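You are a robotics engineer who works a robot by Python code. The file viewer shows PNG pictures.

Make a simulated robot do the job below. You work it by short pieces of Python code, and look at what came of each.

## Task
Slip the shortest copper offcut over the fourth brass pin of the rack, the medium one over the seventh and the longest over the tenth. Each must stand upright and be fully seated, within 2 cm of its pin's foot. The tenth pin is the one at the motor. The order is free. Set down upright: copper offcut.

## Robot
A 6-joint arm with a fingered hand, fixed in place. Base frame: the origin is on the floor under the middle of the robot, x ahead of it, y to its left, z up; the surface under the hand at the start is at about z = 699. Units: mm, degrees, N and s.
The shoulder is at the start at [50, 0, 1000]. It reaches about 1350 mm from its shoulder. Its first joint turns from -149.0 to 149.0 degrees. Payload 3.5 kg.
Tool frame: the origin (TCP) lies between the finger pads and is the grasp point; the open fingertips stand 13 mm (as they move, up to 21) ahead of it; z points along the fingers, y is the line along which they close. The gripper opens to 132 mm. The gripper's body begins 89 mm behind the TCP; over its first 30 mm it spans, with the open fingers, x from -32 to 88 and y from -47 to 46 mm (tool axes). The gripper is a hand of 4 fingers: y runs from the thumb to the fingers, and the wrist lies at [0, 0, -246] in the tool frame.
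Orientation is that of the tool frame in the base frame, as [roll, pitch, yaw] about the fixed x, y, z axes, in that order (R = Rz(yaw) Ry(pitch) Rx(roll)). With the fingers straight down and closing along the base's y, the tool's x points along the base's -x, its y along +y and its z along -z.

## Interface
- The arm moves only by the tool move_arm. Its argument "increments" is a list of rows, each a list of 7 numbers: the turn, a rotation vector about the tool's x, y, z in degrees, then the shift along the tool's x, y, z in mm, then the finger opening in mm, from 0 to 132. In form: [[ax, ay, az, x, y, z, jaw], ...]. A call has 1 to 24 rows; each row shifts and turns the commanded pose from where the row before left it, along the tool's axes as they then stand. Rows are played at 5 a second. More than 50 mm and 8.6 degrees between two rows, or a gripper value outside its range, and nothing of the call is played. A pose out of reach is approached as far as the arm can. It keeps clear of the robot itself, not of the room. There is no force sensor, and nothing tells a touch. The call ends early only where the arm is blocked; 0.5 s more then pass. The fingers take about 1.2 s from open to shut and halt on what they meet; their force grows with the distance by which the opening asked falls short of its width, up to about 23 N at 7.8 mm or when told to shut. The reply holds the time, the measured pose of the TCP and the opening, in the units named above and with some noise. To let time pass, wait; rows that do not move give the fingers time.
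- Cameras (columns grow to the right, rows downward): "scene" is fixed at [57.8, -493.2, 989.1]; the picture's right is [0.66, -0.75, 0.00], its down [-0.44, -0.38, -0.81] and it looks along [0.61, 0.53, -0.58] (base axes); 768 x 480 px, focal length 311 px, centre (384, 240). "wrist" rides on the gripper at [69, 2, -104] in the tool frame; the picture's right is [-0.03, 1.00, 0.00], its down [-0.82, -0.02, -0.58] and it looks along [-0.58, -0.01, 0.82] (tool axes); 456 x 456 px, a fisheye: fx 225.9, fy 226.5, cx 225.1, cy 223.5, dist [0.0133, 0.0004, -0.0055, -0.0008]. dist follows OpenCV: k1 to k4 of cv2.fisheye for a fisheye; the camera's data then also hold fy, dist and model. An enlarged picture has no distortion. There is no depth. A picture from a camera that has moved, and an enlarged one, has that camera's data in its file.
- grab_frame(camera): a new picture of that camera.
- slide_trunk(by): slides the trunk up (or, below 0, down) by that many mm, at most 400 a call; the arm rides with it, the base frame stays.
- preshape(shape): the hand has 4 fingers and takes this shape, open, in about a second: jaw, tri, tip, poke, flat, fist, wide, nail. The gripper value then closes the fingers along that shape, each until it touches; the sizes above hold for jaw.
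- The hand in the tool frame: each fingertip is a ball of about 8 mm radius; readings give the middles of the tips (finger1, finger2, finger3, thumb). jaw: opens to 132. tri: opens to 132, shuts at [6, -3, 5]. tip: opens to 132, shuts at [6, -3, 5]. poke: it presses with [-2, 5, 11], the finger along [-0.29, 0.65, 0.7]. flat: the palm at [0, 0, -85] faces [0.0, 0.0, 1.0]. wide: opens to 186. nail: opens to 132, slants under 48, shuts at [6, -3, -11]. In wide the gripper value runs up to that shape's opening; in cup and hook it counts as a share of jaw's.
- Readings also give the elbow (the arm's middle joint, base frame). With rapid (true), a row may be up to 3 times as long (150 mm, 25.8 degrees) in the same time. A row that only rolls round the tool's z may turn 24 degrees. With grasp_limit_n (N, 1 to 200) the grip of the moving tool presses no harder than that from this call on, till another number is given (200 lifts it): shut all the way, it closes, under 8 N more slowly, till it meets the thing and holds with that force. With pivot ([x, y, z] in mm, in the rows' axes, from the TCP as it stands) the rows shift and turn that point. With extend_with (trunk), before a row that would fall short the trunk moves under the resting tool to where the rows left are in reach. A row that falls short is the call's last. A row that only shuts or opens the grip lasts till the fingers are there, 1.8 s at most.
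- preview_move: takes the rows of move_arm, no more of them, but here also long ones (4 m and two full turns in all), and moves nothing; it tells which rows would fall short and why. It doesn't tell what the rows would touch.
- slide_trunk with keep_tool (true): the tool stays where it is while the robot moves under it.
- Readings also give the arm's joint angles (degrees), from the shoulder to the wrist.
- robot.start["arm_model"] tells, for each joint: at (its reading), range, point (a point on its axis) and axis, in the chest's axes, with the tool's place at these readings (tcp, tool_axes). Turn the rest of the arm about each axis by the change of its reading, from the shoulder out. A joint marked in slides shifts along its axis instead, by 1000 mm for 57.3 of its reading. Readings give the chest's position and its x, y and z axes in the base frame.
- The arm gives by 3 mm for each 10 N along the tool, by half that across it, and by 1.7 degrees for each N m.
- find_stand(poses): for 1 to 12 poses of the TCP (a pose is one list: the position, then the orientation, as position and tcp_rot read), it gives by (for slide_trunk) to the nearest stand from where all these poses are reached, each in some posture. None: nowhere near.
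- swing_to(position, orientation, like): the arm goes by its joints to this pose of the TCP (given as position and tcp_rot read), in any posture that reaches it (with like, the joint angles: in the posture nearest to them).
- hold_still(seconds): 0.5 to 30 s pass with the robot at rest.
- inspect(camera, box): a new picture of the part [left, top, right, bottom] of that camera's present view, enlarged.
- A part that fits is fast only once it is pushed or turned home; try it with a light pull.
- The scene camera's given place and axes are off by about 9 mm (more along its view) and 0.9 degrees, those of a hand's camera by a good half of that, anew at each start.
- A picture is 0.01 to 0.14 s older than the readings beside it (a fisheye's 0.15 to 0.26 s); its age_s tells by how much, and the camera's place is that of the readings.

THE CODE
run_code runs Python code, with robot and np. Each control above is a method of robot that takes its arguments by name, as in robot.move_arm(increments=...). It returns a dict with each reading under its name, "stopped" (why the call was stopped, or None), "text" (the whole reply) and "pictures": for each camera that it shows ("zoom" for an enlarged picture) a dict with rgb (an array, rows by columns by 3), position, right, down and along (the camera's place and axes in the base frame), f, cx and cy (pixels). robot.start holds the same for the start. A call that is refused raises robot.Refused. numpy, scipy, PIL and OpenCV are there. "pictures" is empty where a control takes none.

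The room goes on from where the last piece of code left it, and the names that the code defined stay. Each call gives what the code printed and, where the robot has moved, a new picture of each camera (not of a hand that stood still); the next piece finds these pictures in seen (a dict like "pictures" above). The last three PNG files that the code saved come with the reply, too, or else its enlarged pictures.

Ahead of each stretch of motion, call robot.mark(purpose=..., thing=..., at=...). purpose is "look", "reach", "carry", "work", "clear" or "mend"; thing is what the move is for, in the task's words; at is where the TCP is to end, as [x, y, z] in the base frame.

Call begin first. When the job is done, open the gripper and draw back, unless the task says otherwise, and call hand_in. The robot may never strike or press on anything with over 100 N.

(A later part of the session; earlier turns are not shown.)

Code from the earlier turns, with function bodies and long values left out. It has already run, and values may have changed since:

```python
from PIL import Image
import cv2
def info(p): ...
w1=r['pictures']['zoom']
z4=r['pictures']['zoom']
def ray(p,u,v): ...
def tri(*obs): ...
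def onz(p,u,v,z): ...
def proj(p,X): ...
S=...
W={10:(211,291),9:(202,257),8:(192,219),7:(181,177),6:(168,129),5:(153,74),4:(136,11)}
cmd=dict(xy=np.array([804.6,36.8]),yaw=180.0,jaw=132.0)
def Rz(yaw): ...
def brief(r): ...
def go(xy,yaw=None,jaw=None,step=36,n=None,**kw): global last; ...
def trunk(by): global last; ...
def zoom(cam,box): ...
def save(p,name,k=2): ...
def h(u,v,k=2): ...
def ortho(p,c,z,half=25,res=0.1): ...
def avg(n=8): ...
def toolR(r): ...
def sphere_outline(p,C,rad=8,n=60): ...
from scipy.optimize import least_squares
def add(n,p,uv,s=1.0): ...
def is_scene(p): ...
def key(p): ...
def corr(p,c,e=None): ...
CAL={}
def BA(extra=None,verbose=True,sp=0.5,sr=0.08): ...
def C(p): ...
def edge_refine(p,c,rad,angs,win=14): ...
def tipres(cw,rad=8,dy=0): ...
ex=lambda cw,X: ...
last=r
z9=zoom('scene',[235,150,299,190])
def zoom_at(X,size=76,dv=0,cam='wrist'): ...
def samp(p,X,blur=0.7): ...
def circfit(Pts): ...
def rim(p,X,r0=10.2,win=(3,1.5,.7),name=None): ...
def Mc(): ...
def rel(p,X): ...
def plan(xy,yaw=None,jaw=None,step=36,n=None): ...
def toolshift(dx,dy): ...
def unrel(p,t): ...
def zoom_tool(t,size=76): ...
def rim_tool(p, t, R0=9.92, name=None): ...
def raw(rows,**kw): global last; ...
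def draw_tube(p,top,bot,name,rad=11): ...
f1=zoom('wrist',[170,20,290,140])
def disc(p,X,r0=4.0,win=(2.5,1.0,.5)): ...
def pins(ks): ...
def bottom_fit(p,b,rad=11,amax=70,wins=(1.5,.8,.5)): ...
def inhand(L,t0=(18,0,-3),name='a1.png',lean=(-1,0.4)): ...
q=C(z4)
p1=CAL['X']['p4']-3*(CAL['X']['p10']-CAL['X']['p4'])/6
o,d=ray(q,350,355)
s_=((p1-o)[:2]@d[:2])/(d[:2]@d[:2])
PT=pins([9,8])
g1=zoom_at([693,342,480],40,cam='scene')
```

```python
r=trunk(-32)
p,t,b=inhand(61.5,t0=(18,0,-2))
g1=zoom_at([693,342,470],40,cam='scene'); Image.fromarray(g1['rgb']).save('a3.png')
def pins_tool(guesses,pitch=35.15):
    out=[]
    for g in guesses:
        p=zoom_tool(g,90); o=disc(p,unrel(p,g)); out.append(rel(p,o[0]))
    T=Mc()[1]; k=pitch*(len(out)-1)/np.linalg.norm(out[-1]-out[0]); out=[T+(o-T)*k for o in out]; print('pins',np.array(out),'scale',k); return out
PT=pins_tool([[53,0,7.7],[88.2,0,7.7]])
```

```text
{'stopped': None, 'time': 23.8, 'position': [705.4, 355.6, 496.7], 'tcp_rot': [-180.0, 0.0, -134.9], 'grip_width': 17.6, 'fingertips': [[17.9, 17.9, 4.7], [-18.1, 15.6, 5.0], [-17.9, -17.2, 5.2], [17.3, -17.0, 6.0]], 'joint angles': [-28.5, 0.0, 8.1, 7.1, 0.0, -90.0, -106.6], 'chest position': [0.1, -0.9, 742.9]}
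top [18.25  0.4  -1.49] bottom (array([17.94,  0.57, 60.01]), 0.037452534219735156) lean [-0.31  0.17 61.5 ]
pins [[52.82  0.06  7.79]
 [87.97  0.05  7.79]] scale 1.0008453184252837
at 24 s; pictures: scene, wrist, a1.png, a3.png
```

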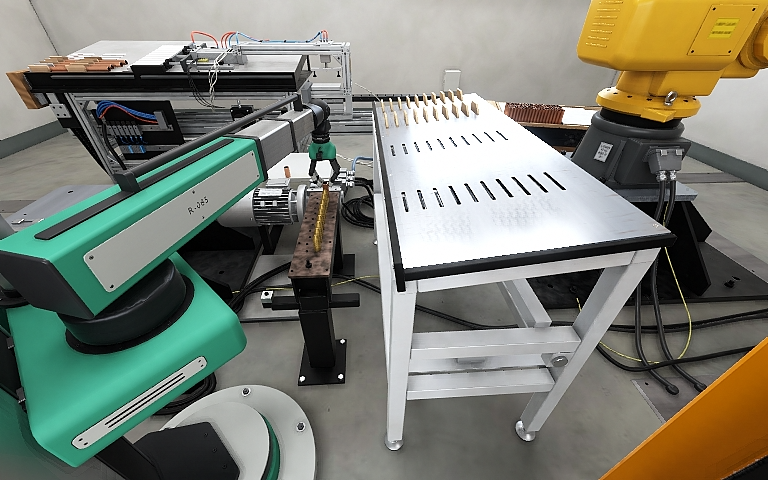

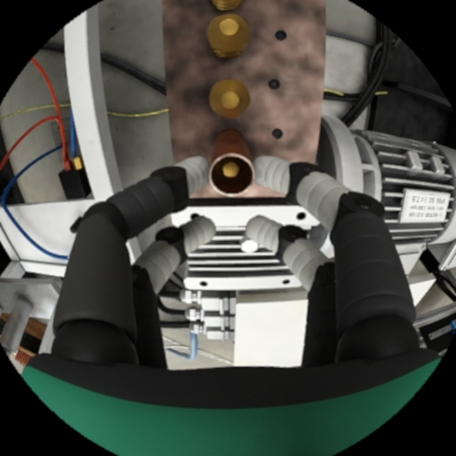

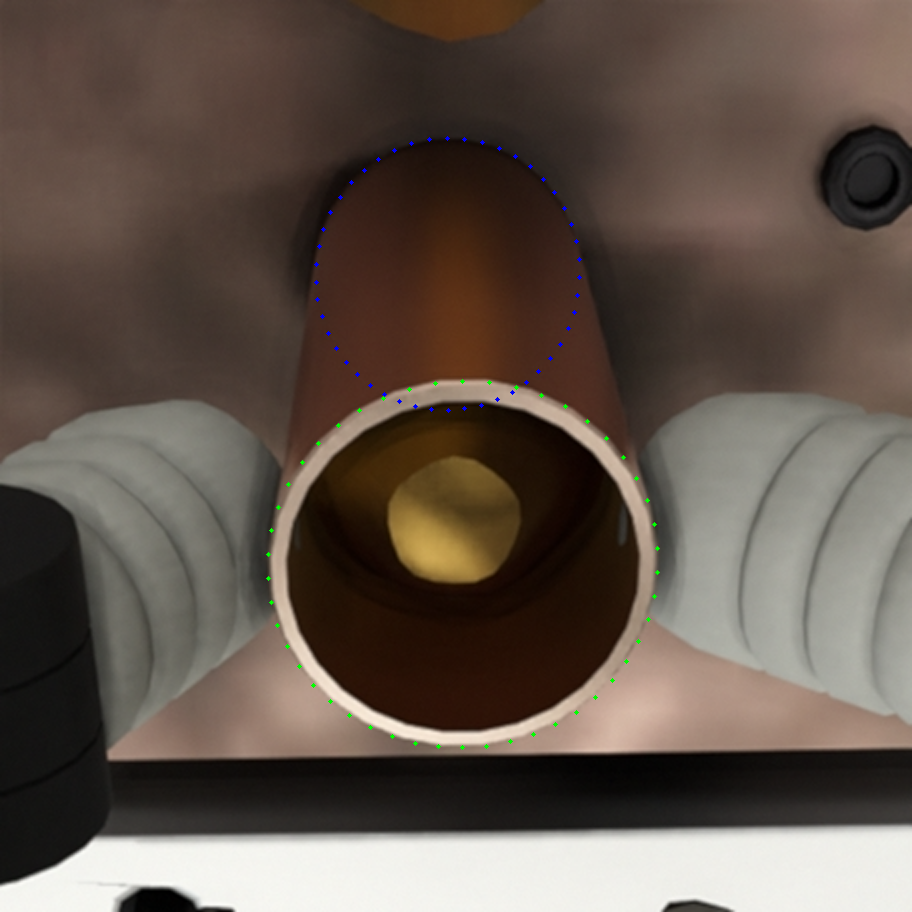

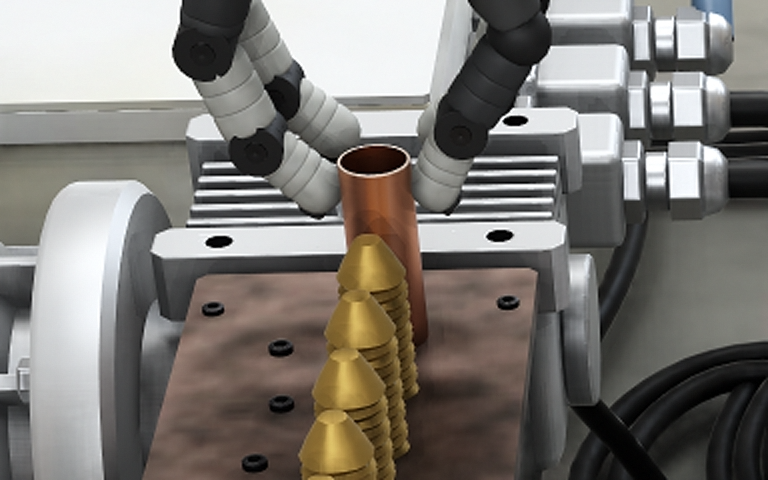

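```python
robot.mark(purpose='clear',thing='longest copper offcut',at=[705,356,527])
r=raw([[0,0,0,0,0,0,38]])
r=trunk(31)
g1=zoom_at([693,342,470],40,cam='scene'); Image.fromarray(g1['rgb']).save('a3.png')
p=zoom_tool([18,0,40],90); print('long top',rim_tool(p,[18,0,29.5],name='a2.png'))
robot.mark(purpose='reach',thing='medium copper offcut',at=[738,652,460])
r=go([737.5,652.2],225)
m1=zoom_tool([18,0,70],80); print(rim_tool(m1,[18,0,65],name='a1.png'), rel(m1,rim(m1,unrel(m1,[18,0,65]))[0]))
```

```text
{'stopped': None, 'time': 25.1, 'position': [706.1, 355.3, 496.7], 'tcp_rot': [-180.0, 0.0, -134.9], 'grip_width': 36.9, 'fingertips': [[18.1, 26.5, 5.8], [-18.3, 26.2, 5.4], [-18.1, -26.9, 5.5], [18.4, -28.0, 5.8]], 'joint angles': [-28.5, 0.0, 8.2, 7.1, 0.0, -90.0, -106.6], 'chest position': [0.1, -0.9, 742.9]}
{'stopped': None, 'time': 26.1, 'position': [705.8, 355.5, 528.6], 'tcp_rot': [-180.0, 0.0, -134.9], 'grip_width': 36.9, 'fingertips': [[18.1, 26.5, 5.8], [-17.4, 27.5, 4.8], [-18.1, -26.9, 5.5], [18.4, -28.0, 5.8]], 'joint angles': [-28.5, 0.0, 8.2, 7.1, 0.0, -90.0, -106.6], 'chest position': [-0.3, -0.7, 774.4]}
long top (array([18.37,  0.32, 30.62]), 0.019202245189169354)
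{'stopped': None, 'time': 28.7, 'position': [740.8, 651.5, 526.4], 'tcp_rot': [-179.9, -0.1, -134.9], 'grip_width': 36.9, 'fingertips': [[18.1, 26.5, 5.8], [-17.4, 27.5, 4.8], [-18.1, -26.9, 5.5], [18.4, -28.0, 5.8]], 'joint angles': [-43.4, 0.0, 13.9, 13.0, -0.1, -90.1, -91.7], 'chest position': [-0.3, -0.7, 774.3]}
(array([15.58,  3.12, 99.72]), 0.29203914633037975) [17.95  2.27 64.99]
at 29 s; pictures: scene, wrist, a3.png, a2.png, a1.png
```

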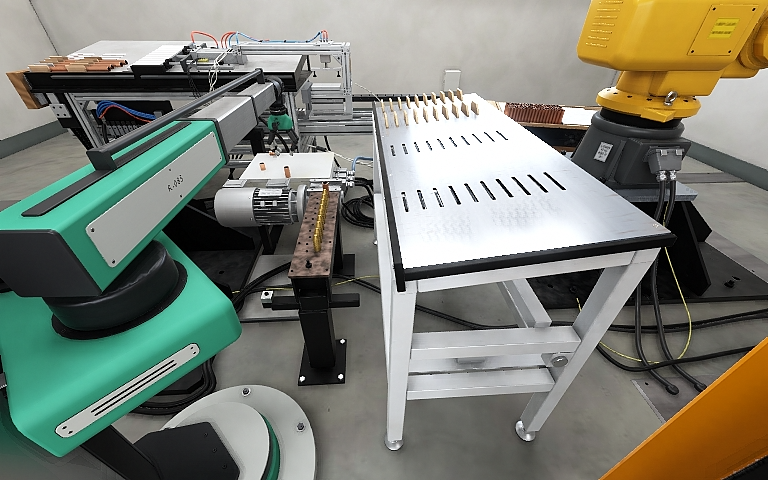

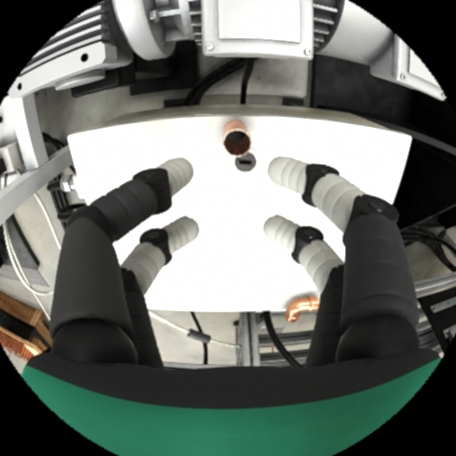

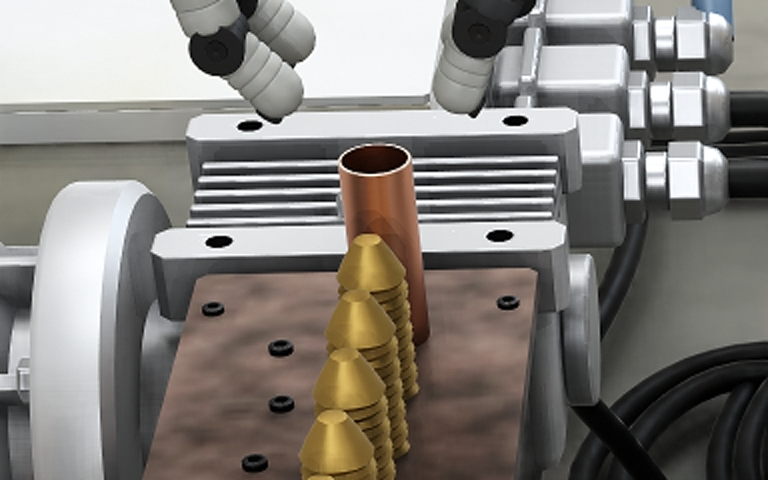

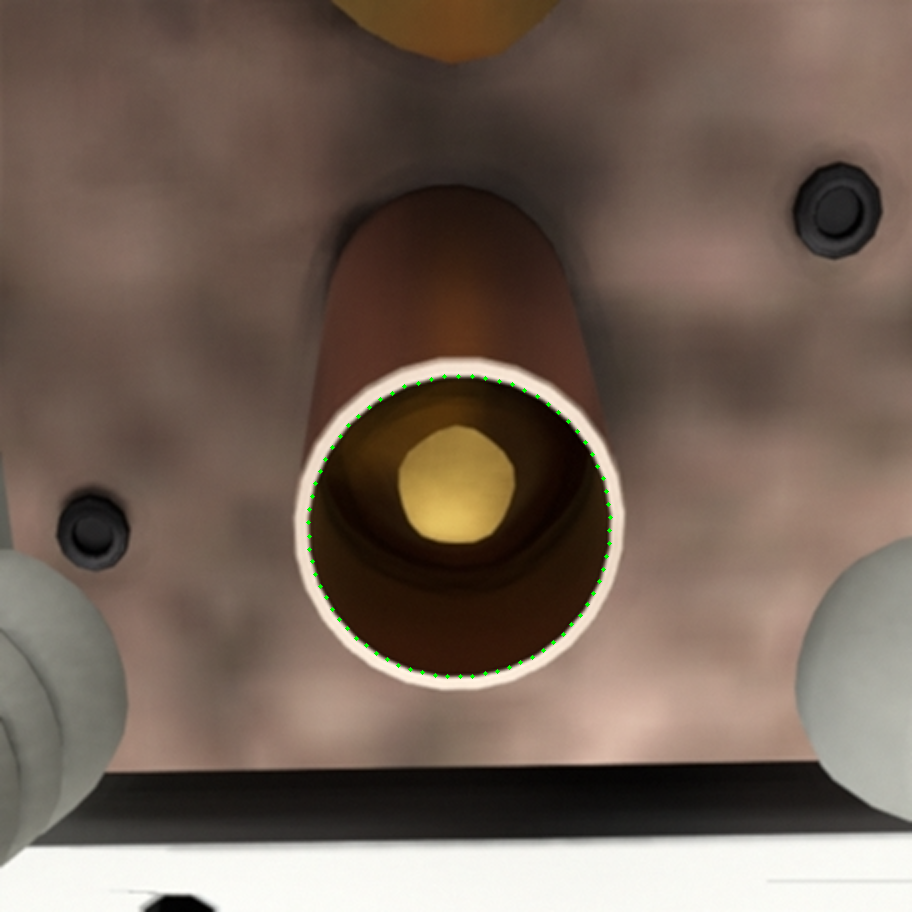

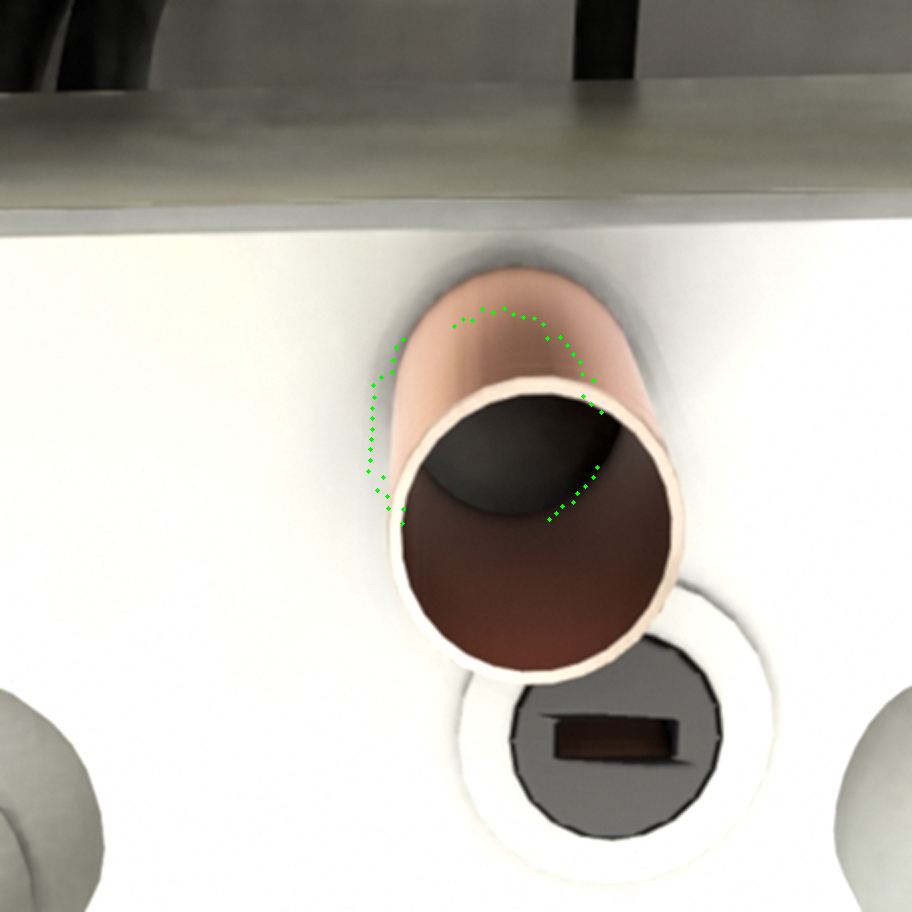

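```python
def find_rim(t0,size=80,name='a1.png'):
    p=zoom_tool(t0,size); best=None
    for dx in (0,-4,4):
        for dy in (0,-4,4):
            o=rim(p,unrel(p,np.array(t0)+[dx,dy,0]),r0=9.92)
            if abs(o[1]-9.92)<.6 and (best is None or o[2]<best[2]): best=o
    t1=rel(p,best[0]); t2=rim_tool(p,t1,name=name); print('rim at given height',t1,'by size',t2,'base',best[0],'age',p['age_s'],'cam',p['position']); return p,t1,t2[0]
m2,t1,t2=find_rim([16,3,65.5])
print(m1['position'],m1['age_s'],rel(m1,rim(m1,unrel(m1,[13,6,65.5]))[0]))
z10=zoom('scene',[235,150,299,190]);Image.fromarray(np.vstack([z9['rgb'],z10['rgb']])).save('a2.png')
```

```text
rim at given height [16.1   6.03 65.49] by size (array([16.2 ,  6.01, 65.12]), 0.021004483424603926) base [724.54 644.12 463.16] age 0.193 cam [691.1 603.  632.5]
[691.1 603.  632.5] 0.193 [16.05  6.11 65.51]
at 29 s; pictures: a1.png, a2.png
```

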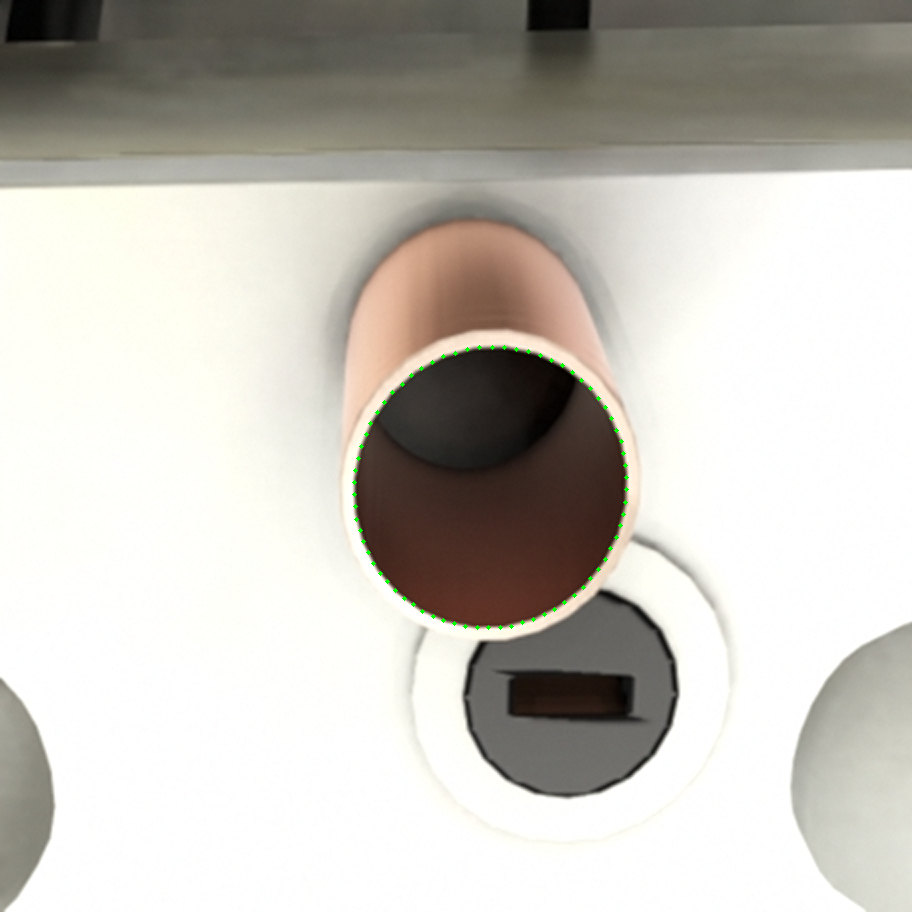

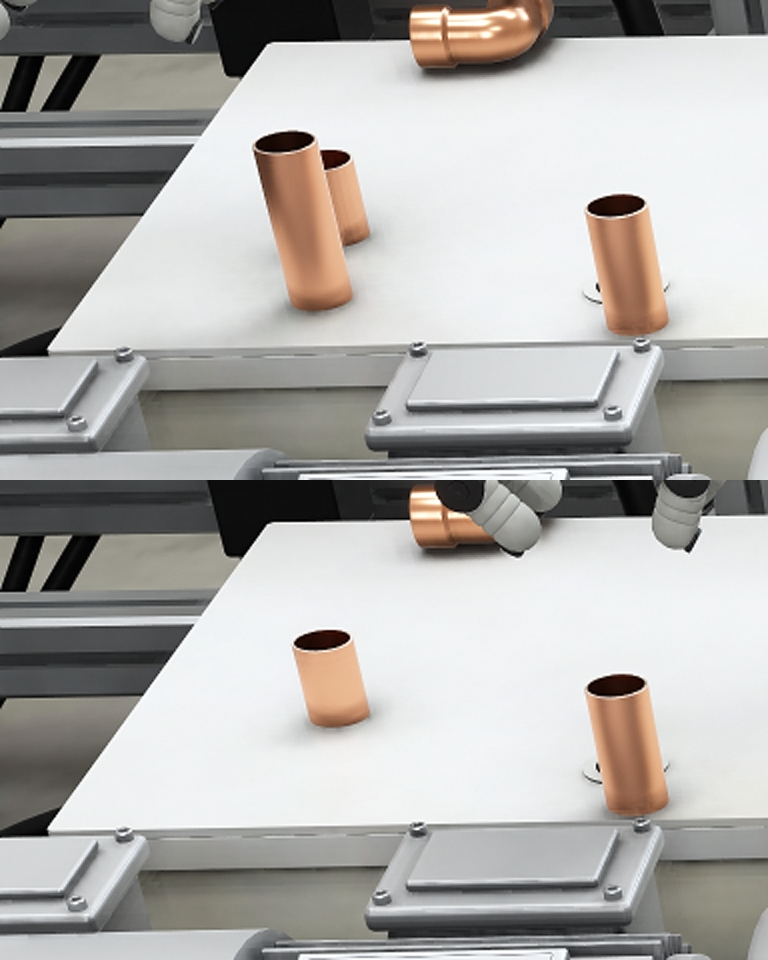

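```python
r=robot.hold_still(seconds=0.5); brief(r)
m2,t1,t2=find_rim([18,3,65.5])
```

```text
{'stopped': None, 'time': 29.2, 'position': [740.8, 651.1, 526.4], 'tcp_rot': [-180.0, 0.0, -134.9], 'grip_width': 36.9, 'fingertips': [[18.1, 26.5, 5.8], [-17.4, 27.5, 4.8], [-18.1, -26.9, 5.5], [18.4, -28.0, 5.8]], 'joint angles': [-43.4, 0.0, 13.9, 13.0, 0.0, -90.0, -91.7], 'chest position': [-0.3, -0.7, 774.3]}
rim at given height [18.99  3.04 65.5 ] by size (array([19.14,  3.02, 64.91]), 0.020381518999734283) base [722.44 640.68 462.48] age 0.169 cam [688.9 603.2 631.7]
at 29 s; pictures: scene, wrist, a1.png
```

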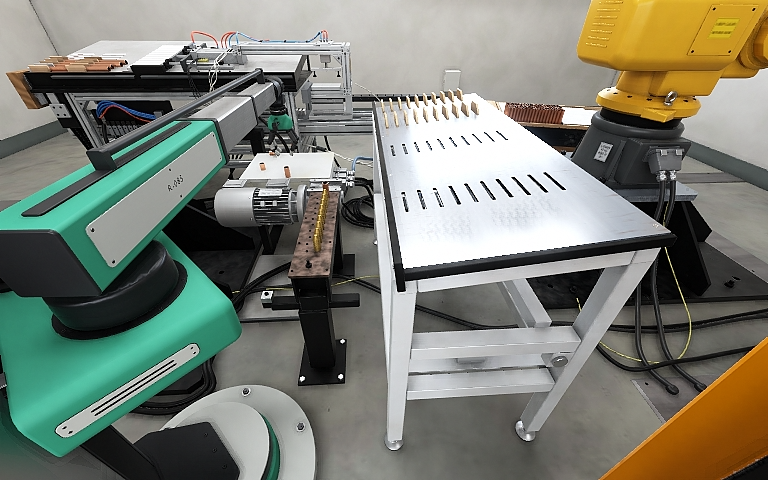

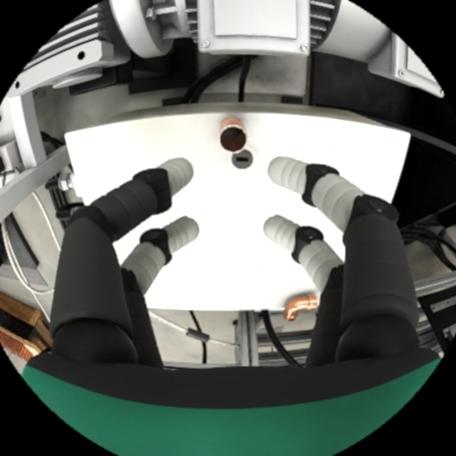

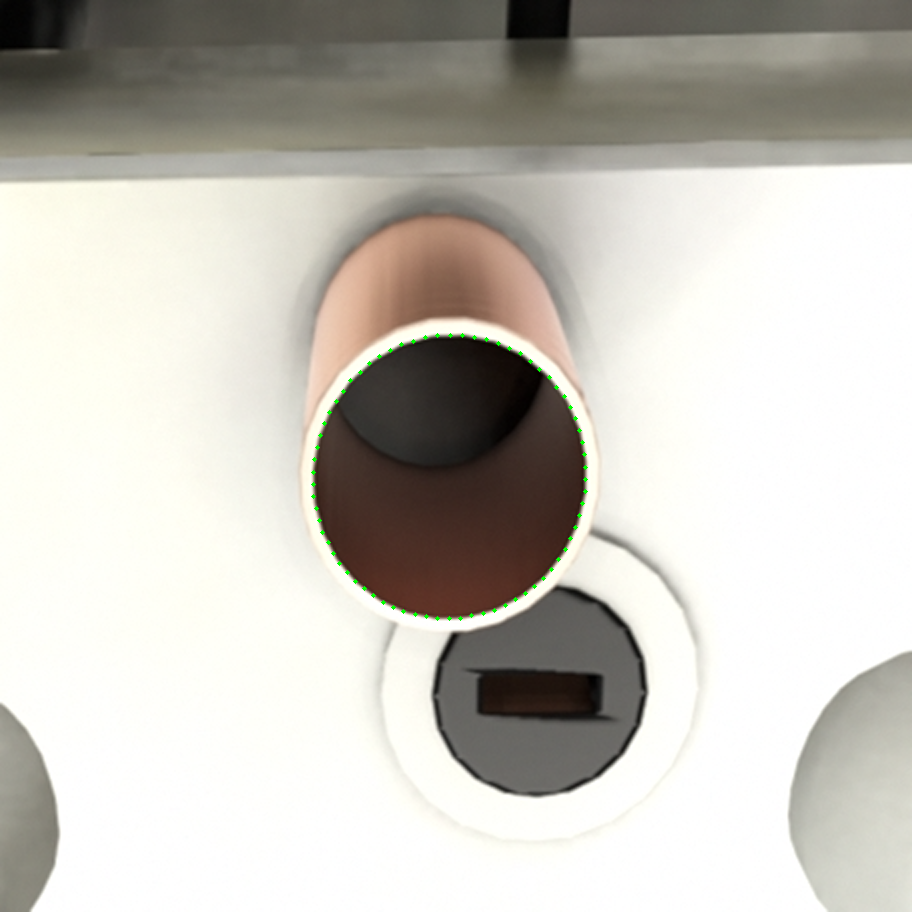

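```python
r=trunk(-69.5)
m3=zoom_tool([18,0,12],100); t=rim_tool(m3,[19,3,-4.3],name='a1.png')[0]; print(t, bottom_fit(m3,t+[-.5,0,46]))
```

```text
{'stopped': None, 'time': 30.6, 'position': [740.8, 651.8, 457.8], 'tcp_rot': [-180.0, 0.0, -134.9], 'grip_width': 36.9, 'fingertips': [[18.1, 26.5, 5.8], [-17.4, 27.5, 4.8], [-18.1, -26.9, 5.5], [18.4, -28.0, 5.8]], 'joint angles': [-43.4, 0.0, 13.9, 13.0, 0.0, -90.0, -91.7], 'chest position': [-0.5, 0.5, 704.3]}
[18.92  3.12 -5.98] (array([18.41,  3.25, 40.02]), 0.029821456060080465)
at 31 s; pictures: scene, wrist, a1.png
```

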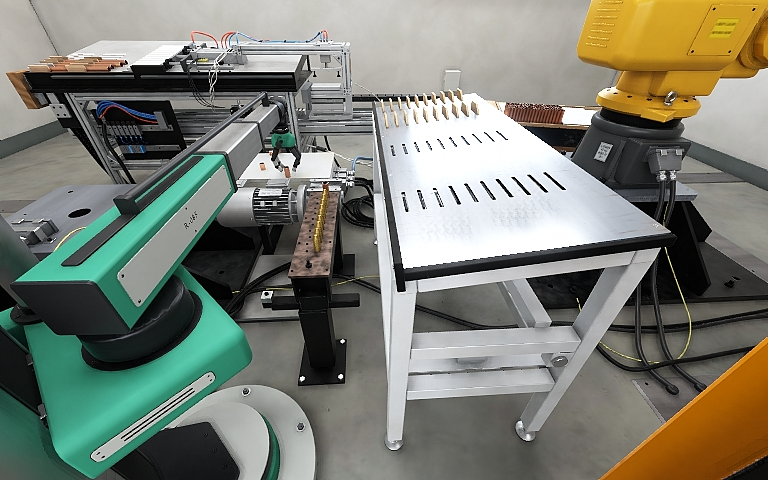

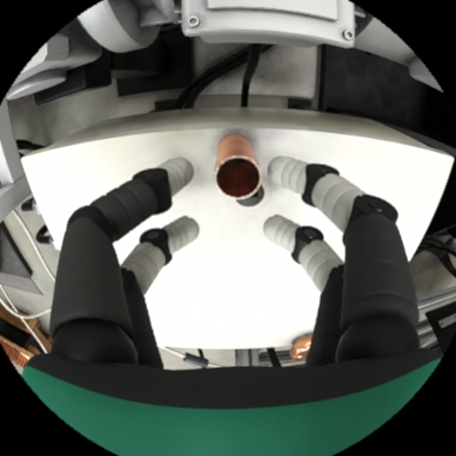

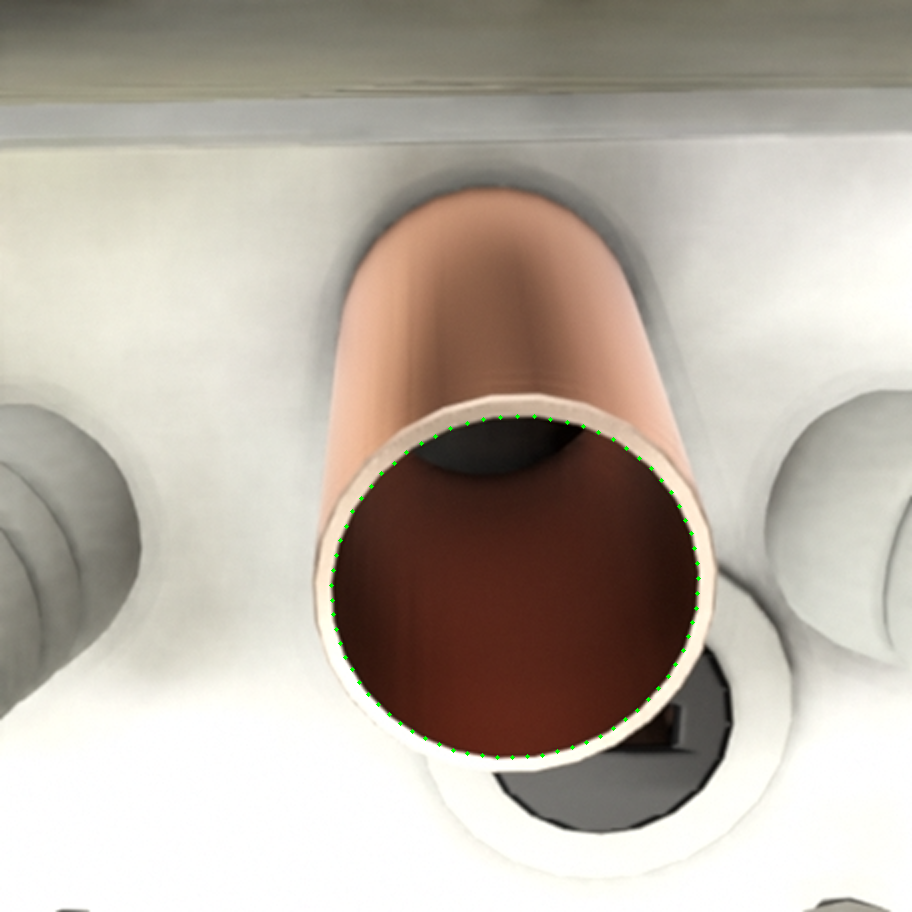

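```python
r=raw([[0,0,0,0.7,3.0,0,31],[0,0,0,0,0,0,26],[0,0,0,0,0,0,0],[0,0,0,0,0,0,0]],grasp_limit_n=2)
p,t,b=inhand(46,t0=(18,0,-5),lean=(-.5,.2))
```

```text
{'stopped': None, 'time': 32.8, 'position': [737.3, 652.3, 458.0], 'tcp_rot': [-180.0, 0.0, -134.9], 'grip_width': 10.9, 'fingertips': [[17.6, 19.1, 4.1], [-18.3, 7.4, 6.7], [-18.3, -6.6, 5.7], [18.1, -19.3, 5.6]], 'joint angles': [-43.5, 0.0, 13.9, 12.9, 0.0, -90.0, -91.5], 'chest position': [-0.5, 0.5, 704.3]}
top [18.18  0.41 -5.26] bottom (array([17.67,  0.53, 40.74]), 0.0273622508719793) lean [-0.51  0.12 46.  ]
at 33 s; pictures: scene, wrist, a1.png
```

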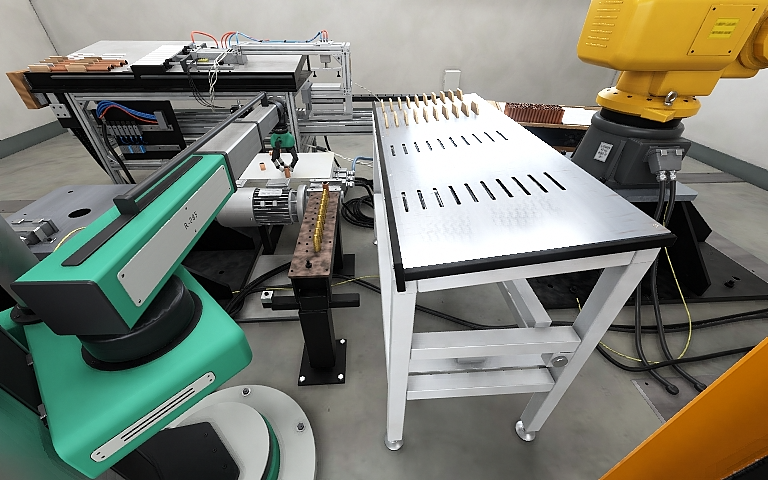

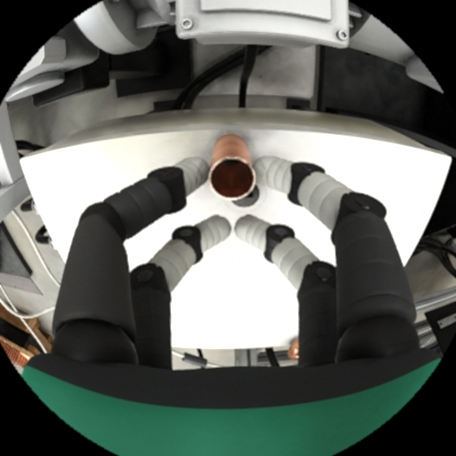

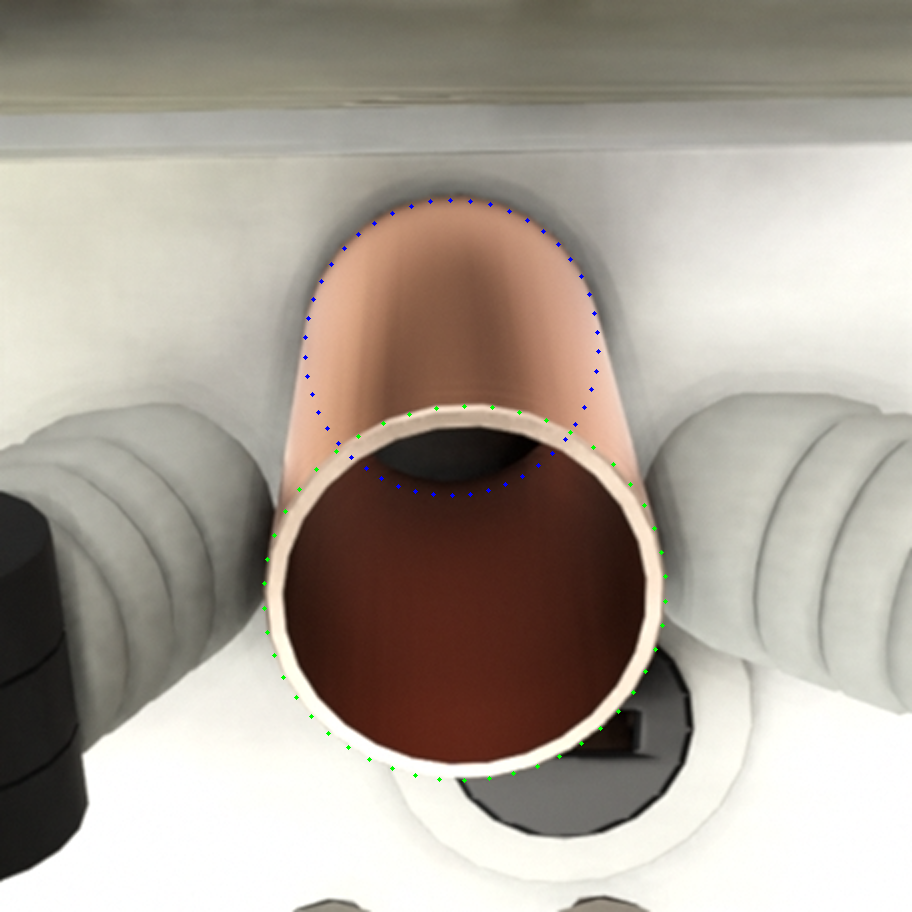

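```python
r=raw([[0,0,0,0,0,0,16],[0,0,0,0,0,0,16],[0,0,0,0,0,0,16]],grasp_limit_n=2)
p,t,b=inhand(46,t0=(18,0,-5),lean=(-.5,.2))
```

```text
{'stopped': None, 'time': 33.9, 'position': [737.3, 652.3, 458.1], 'tcp_rot': [-180.0, 0.0, -134.9], 'grip_width': 17.1, 'fingertips': [[18.5, 17.0, 6.2], [-18.3, 15.7, 4.7], [-18.5, -16.3, 4.2], [18.3, -16.9, 5.1]], 'joint angles': [-43.5, 0.0, 13.9, 12.9, 0.0, -90.0, -91.5], 'chest position': [-0.5, 0.5, 704.3]}
top [18.33  0.3  -5.42] bottom (array([17.61,  0.21, 40.58]), 0.020827713584248286) lean [-0.72 -0.09 46.  ]
at 34 s; pictures: scene, wrist, a1.png
```

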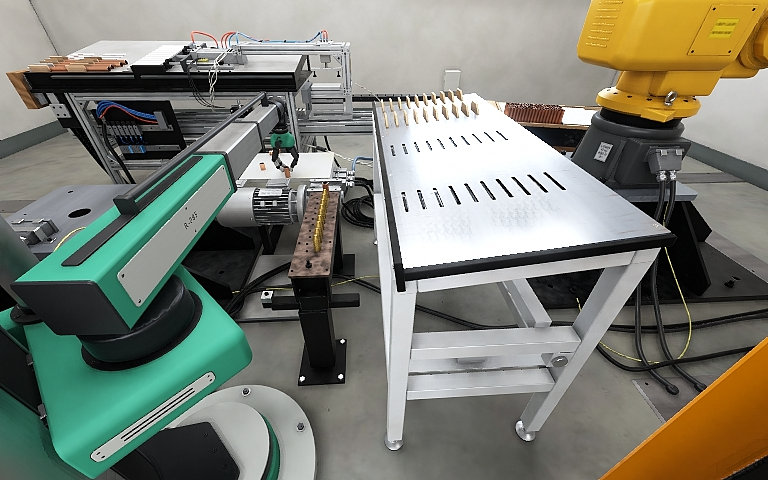

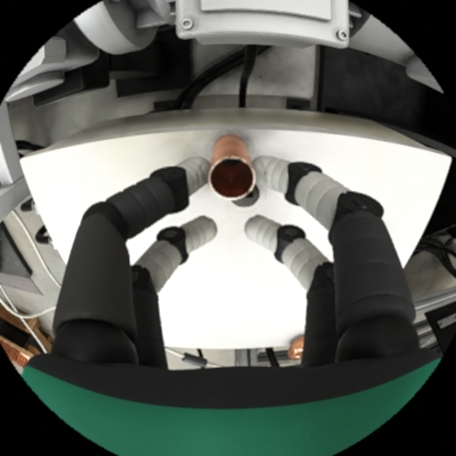

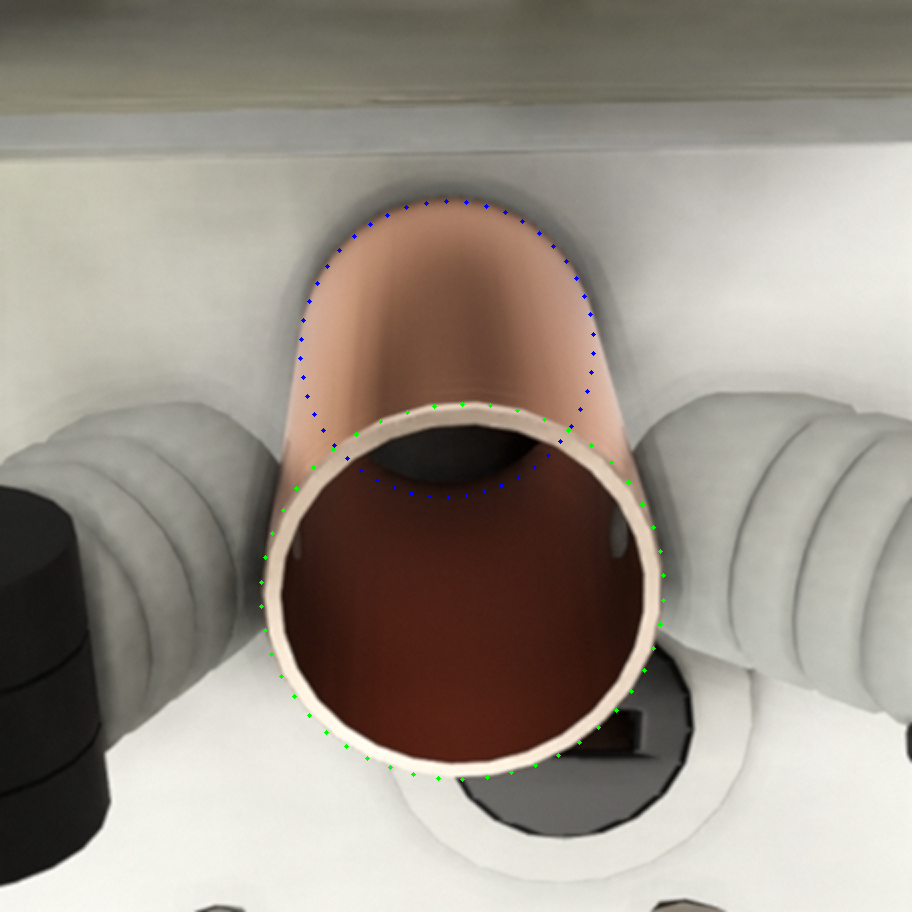

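```python
robot.mark(purpose='carry',thing='medium copper offcut',at=[631,282,477])
r=trunk(86)
p,t,b=inhand(46,t0=(18,0,-5),lean=(-.5,.2))
```

```text
{'stopped': None, 'time': 35.2, 'position': [737.5, 653.3, 546.6], 'tcp_rot': [-180.0, 0.0, -134.9], 'grip_width': 16.6, 'fingertips': [[17.8, 17.2, 5.3], [-18.3, 15.7, 4.7], [-18.5, -16.3, 4.2], [18.3, -16.9, 5.1]], 'joint angles': [-43.5, 0.0, 13.9, 12.9, 0.0, -90.0, -91.5], 'chest position': [-0.4, 0.8, 790.7]}
top [18.52  0.39 -5.53] bottom (array([17.86,  0.32, 40.47]), 0.01854517939239919) lean [-0.66 -0.07 46.  ]
at 35 s; pictures: scene, wrist, a1.png
```

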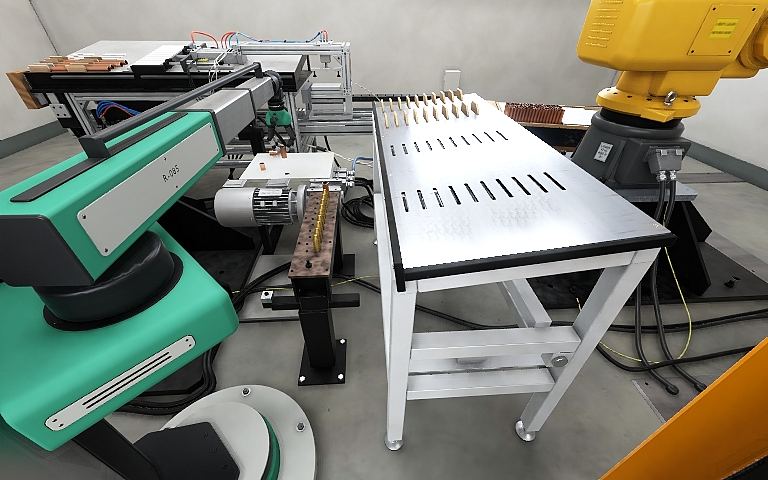

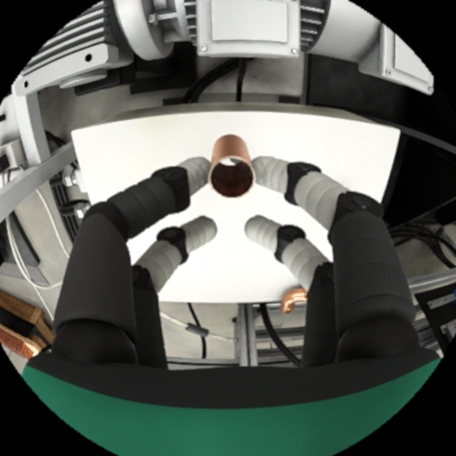

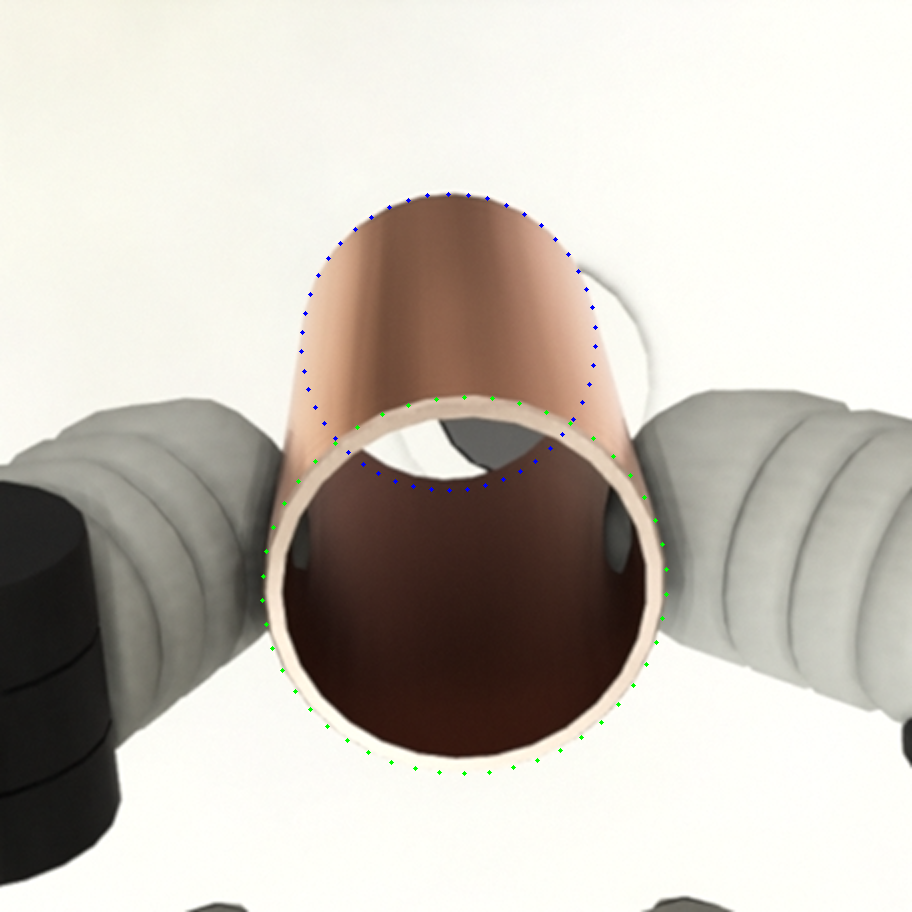

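```python
def go(xy,yaw=None,jaw=None,step=36,n=None,settle=1,**kw):
    global last
    rows,new=plan(xy,yaw,jaw,step,n); rows+=[[0,0,0,0,0,0,rows[-1][6]]]*settle
    r=robot.move_arm(increments=rows,**kw); cmd.update(new); last=r; brief(r); return r
r=go([631.2,281.9],225,step=32,settle=2)
p,t,b=inhand(46,t0=(18,0,-5),lean=(-.5,.2))
zt=r['position'][2]-488
PT=pins_tool([[53,0,zt],[88.2,0,zt]]); print('pin7',2*PT[0]-PT[1])
g1=zoom_at([619,267,485],60,cam='scene'); Image.fromarray(g1['rgb']).save('a3.png')
```

```text
{'stopped': None, 'time': 39.0, 'position': [632.9, 282.1, 544.0], 'tcp_rot': [-180.0, 0.0, -134.9], 'grip_width': 16.0, 'fingertips': [[18.1, 16.0, 5.1], [-18.3, 15.7, 4.7], [-18.5, -16.3, 4.2], [18.3, -15.6, 4.6]], 'joint angles': [-25.7, 0.0, 5.2, 4.4, 0.0, -90.0, -109.4], 'chest position': [-0.9, -0.7, 791.0]}
top [18.48  0.1  -5.47] bottom (array([17.81,  0.2 , 40.53]), 0.02873461502303698) lean [-0.67  0.1  46.  ]
pins [[54.18  1.41 55.61]
 [89.33  1.42 55.61]] scale 0.9975312000822076
pin7 [19.03  1.41 55.61]
at 39 s; pictures: scene, wrist, a1.png, a3.png
```

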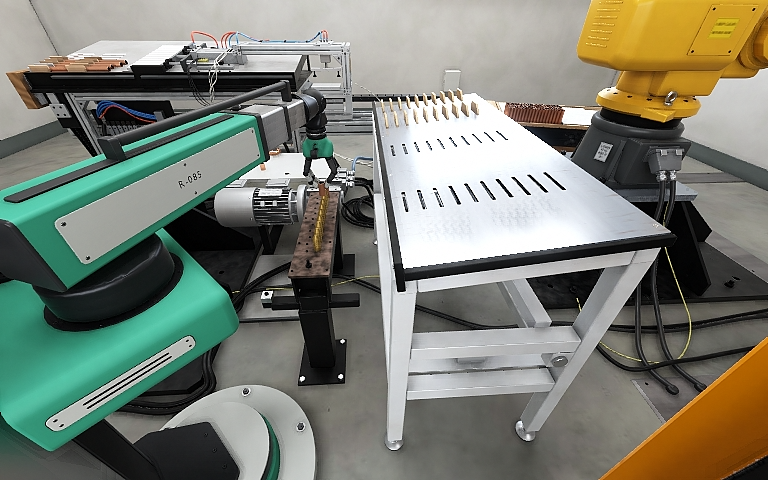

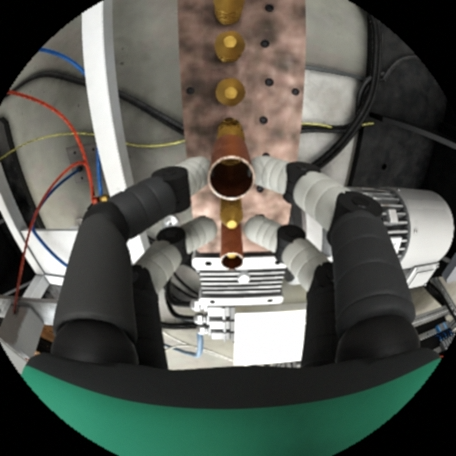

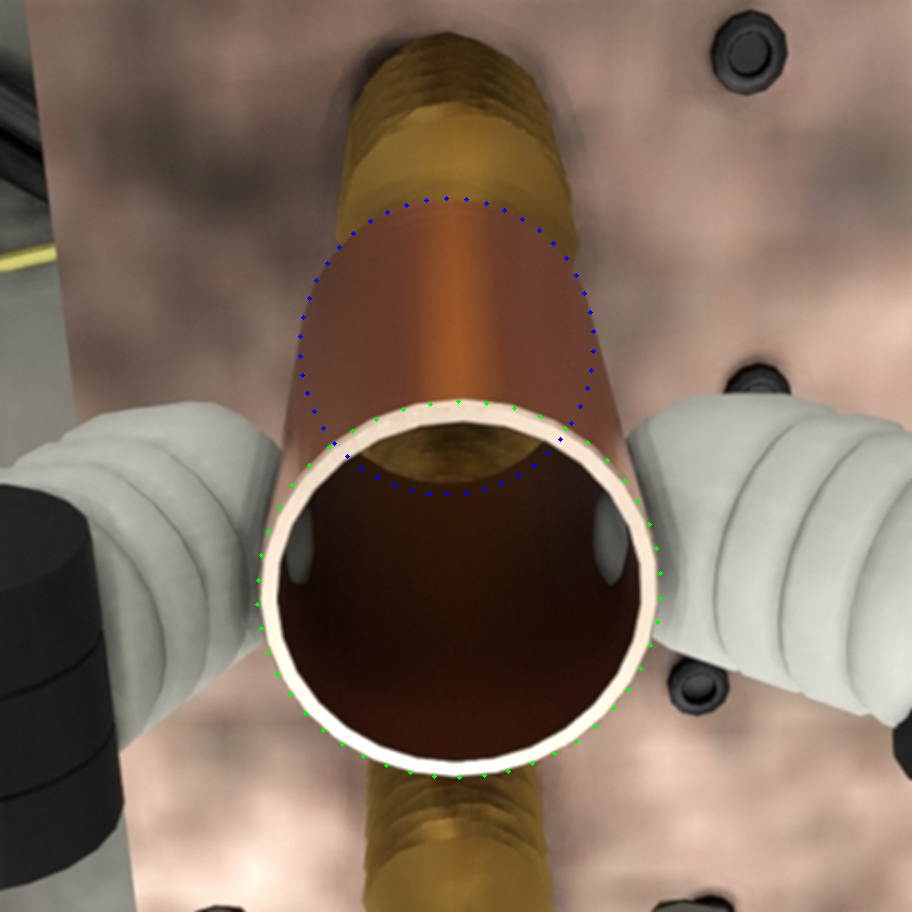

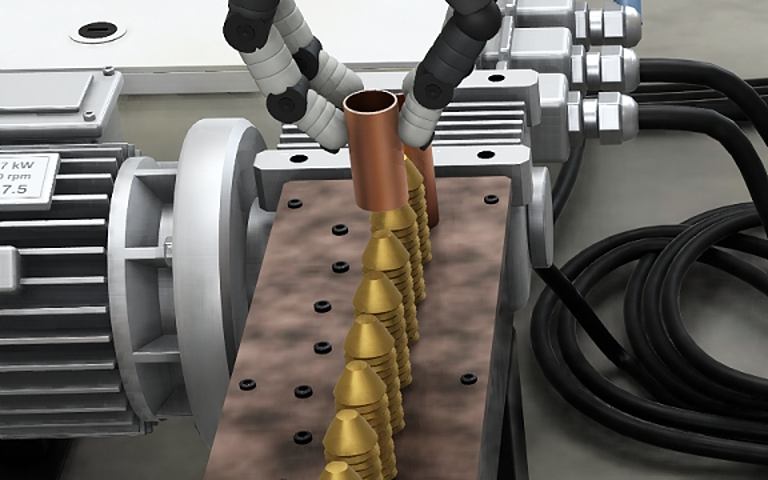

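```python
r=raw([[0,0,0,0.8,1.3,0,16]])
r=trunk(-67)
p,t,b=inhand(46,t0=(18,0,-5.5),lean=(-.5,.2))
zt=55.6-67
PT=pins_tool([[53.3,0,zt],[88.4,0,zt]]); print('pin7',2*PT[0]-PT[1])
g1=zoom_at([619,267,475],50,cam='scene'); Image.fromarray(g1['rgb']).save('a3.png')
```

```text
{'stopped': None, 'time': 39.5, 'position': [631.7, 280.9, 544.0], 'tcp_rot': [-180.0, 0.0, -134.9], 'grip_width': 16.0, 'fingertips': [[18.1, 16.0, 5.1], [-18.3, 15.7, 4.7], [-18.5, -16.3, 4.2], [18.3, -15.6, 4.6]], 'joint angles': [-25.8, 0.0, 5.2, 4.3, 0.0, -90.0, -109.3], 'chest position': [-0.9, -0.7, 791.0]}
{'stopped': None, 'time': 40.8, 'position': [632.3, 281.2, 477.1], 'tcp_rot': [-180.0, -0.1, -134.9], 'grip_width': 17.2, 'fingertips': [[18.1, 16.0, 5.1], [-18.3, 15.7, 4.7], [-18.5, -16.3, 4.2], [18.3, -15.6, 4.6]], 'joint angles': [-25.8, 0.0, 5.2, 4.3, -0.1, -90.1, -109.3], 'chest position': [0.1, -0.1, 723.3]}
top [18.13 -0.05 -6.98] bottom (array([17.79,  0.06, 39.02]), 0.02379928392552877) lean [-0.34  0.11 46.  ]
pins [[ 53.01   0.17 -12.76]
 [ 88.16   0.15 -12.75]] scale 0.984751901271761
pin7 [ 17.86   0.19 -12.76]
at 41 s; pictures: scene, wrist, a1.png, a3.png
```

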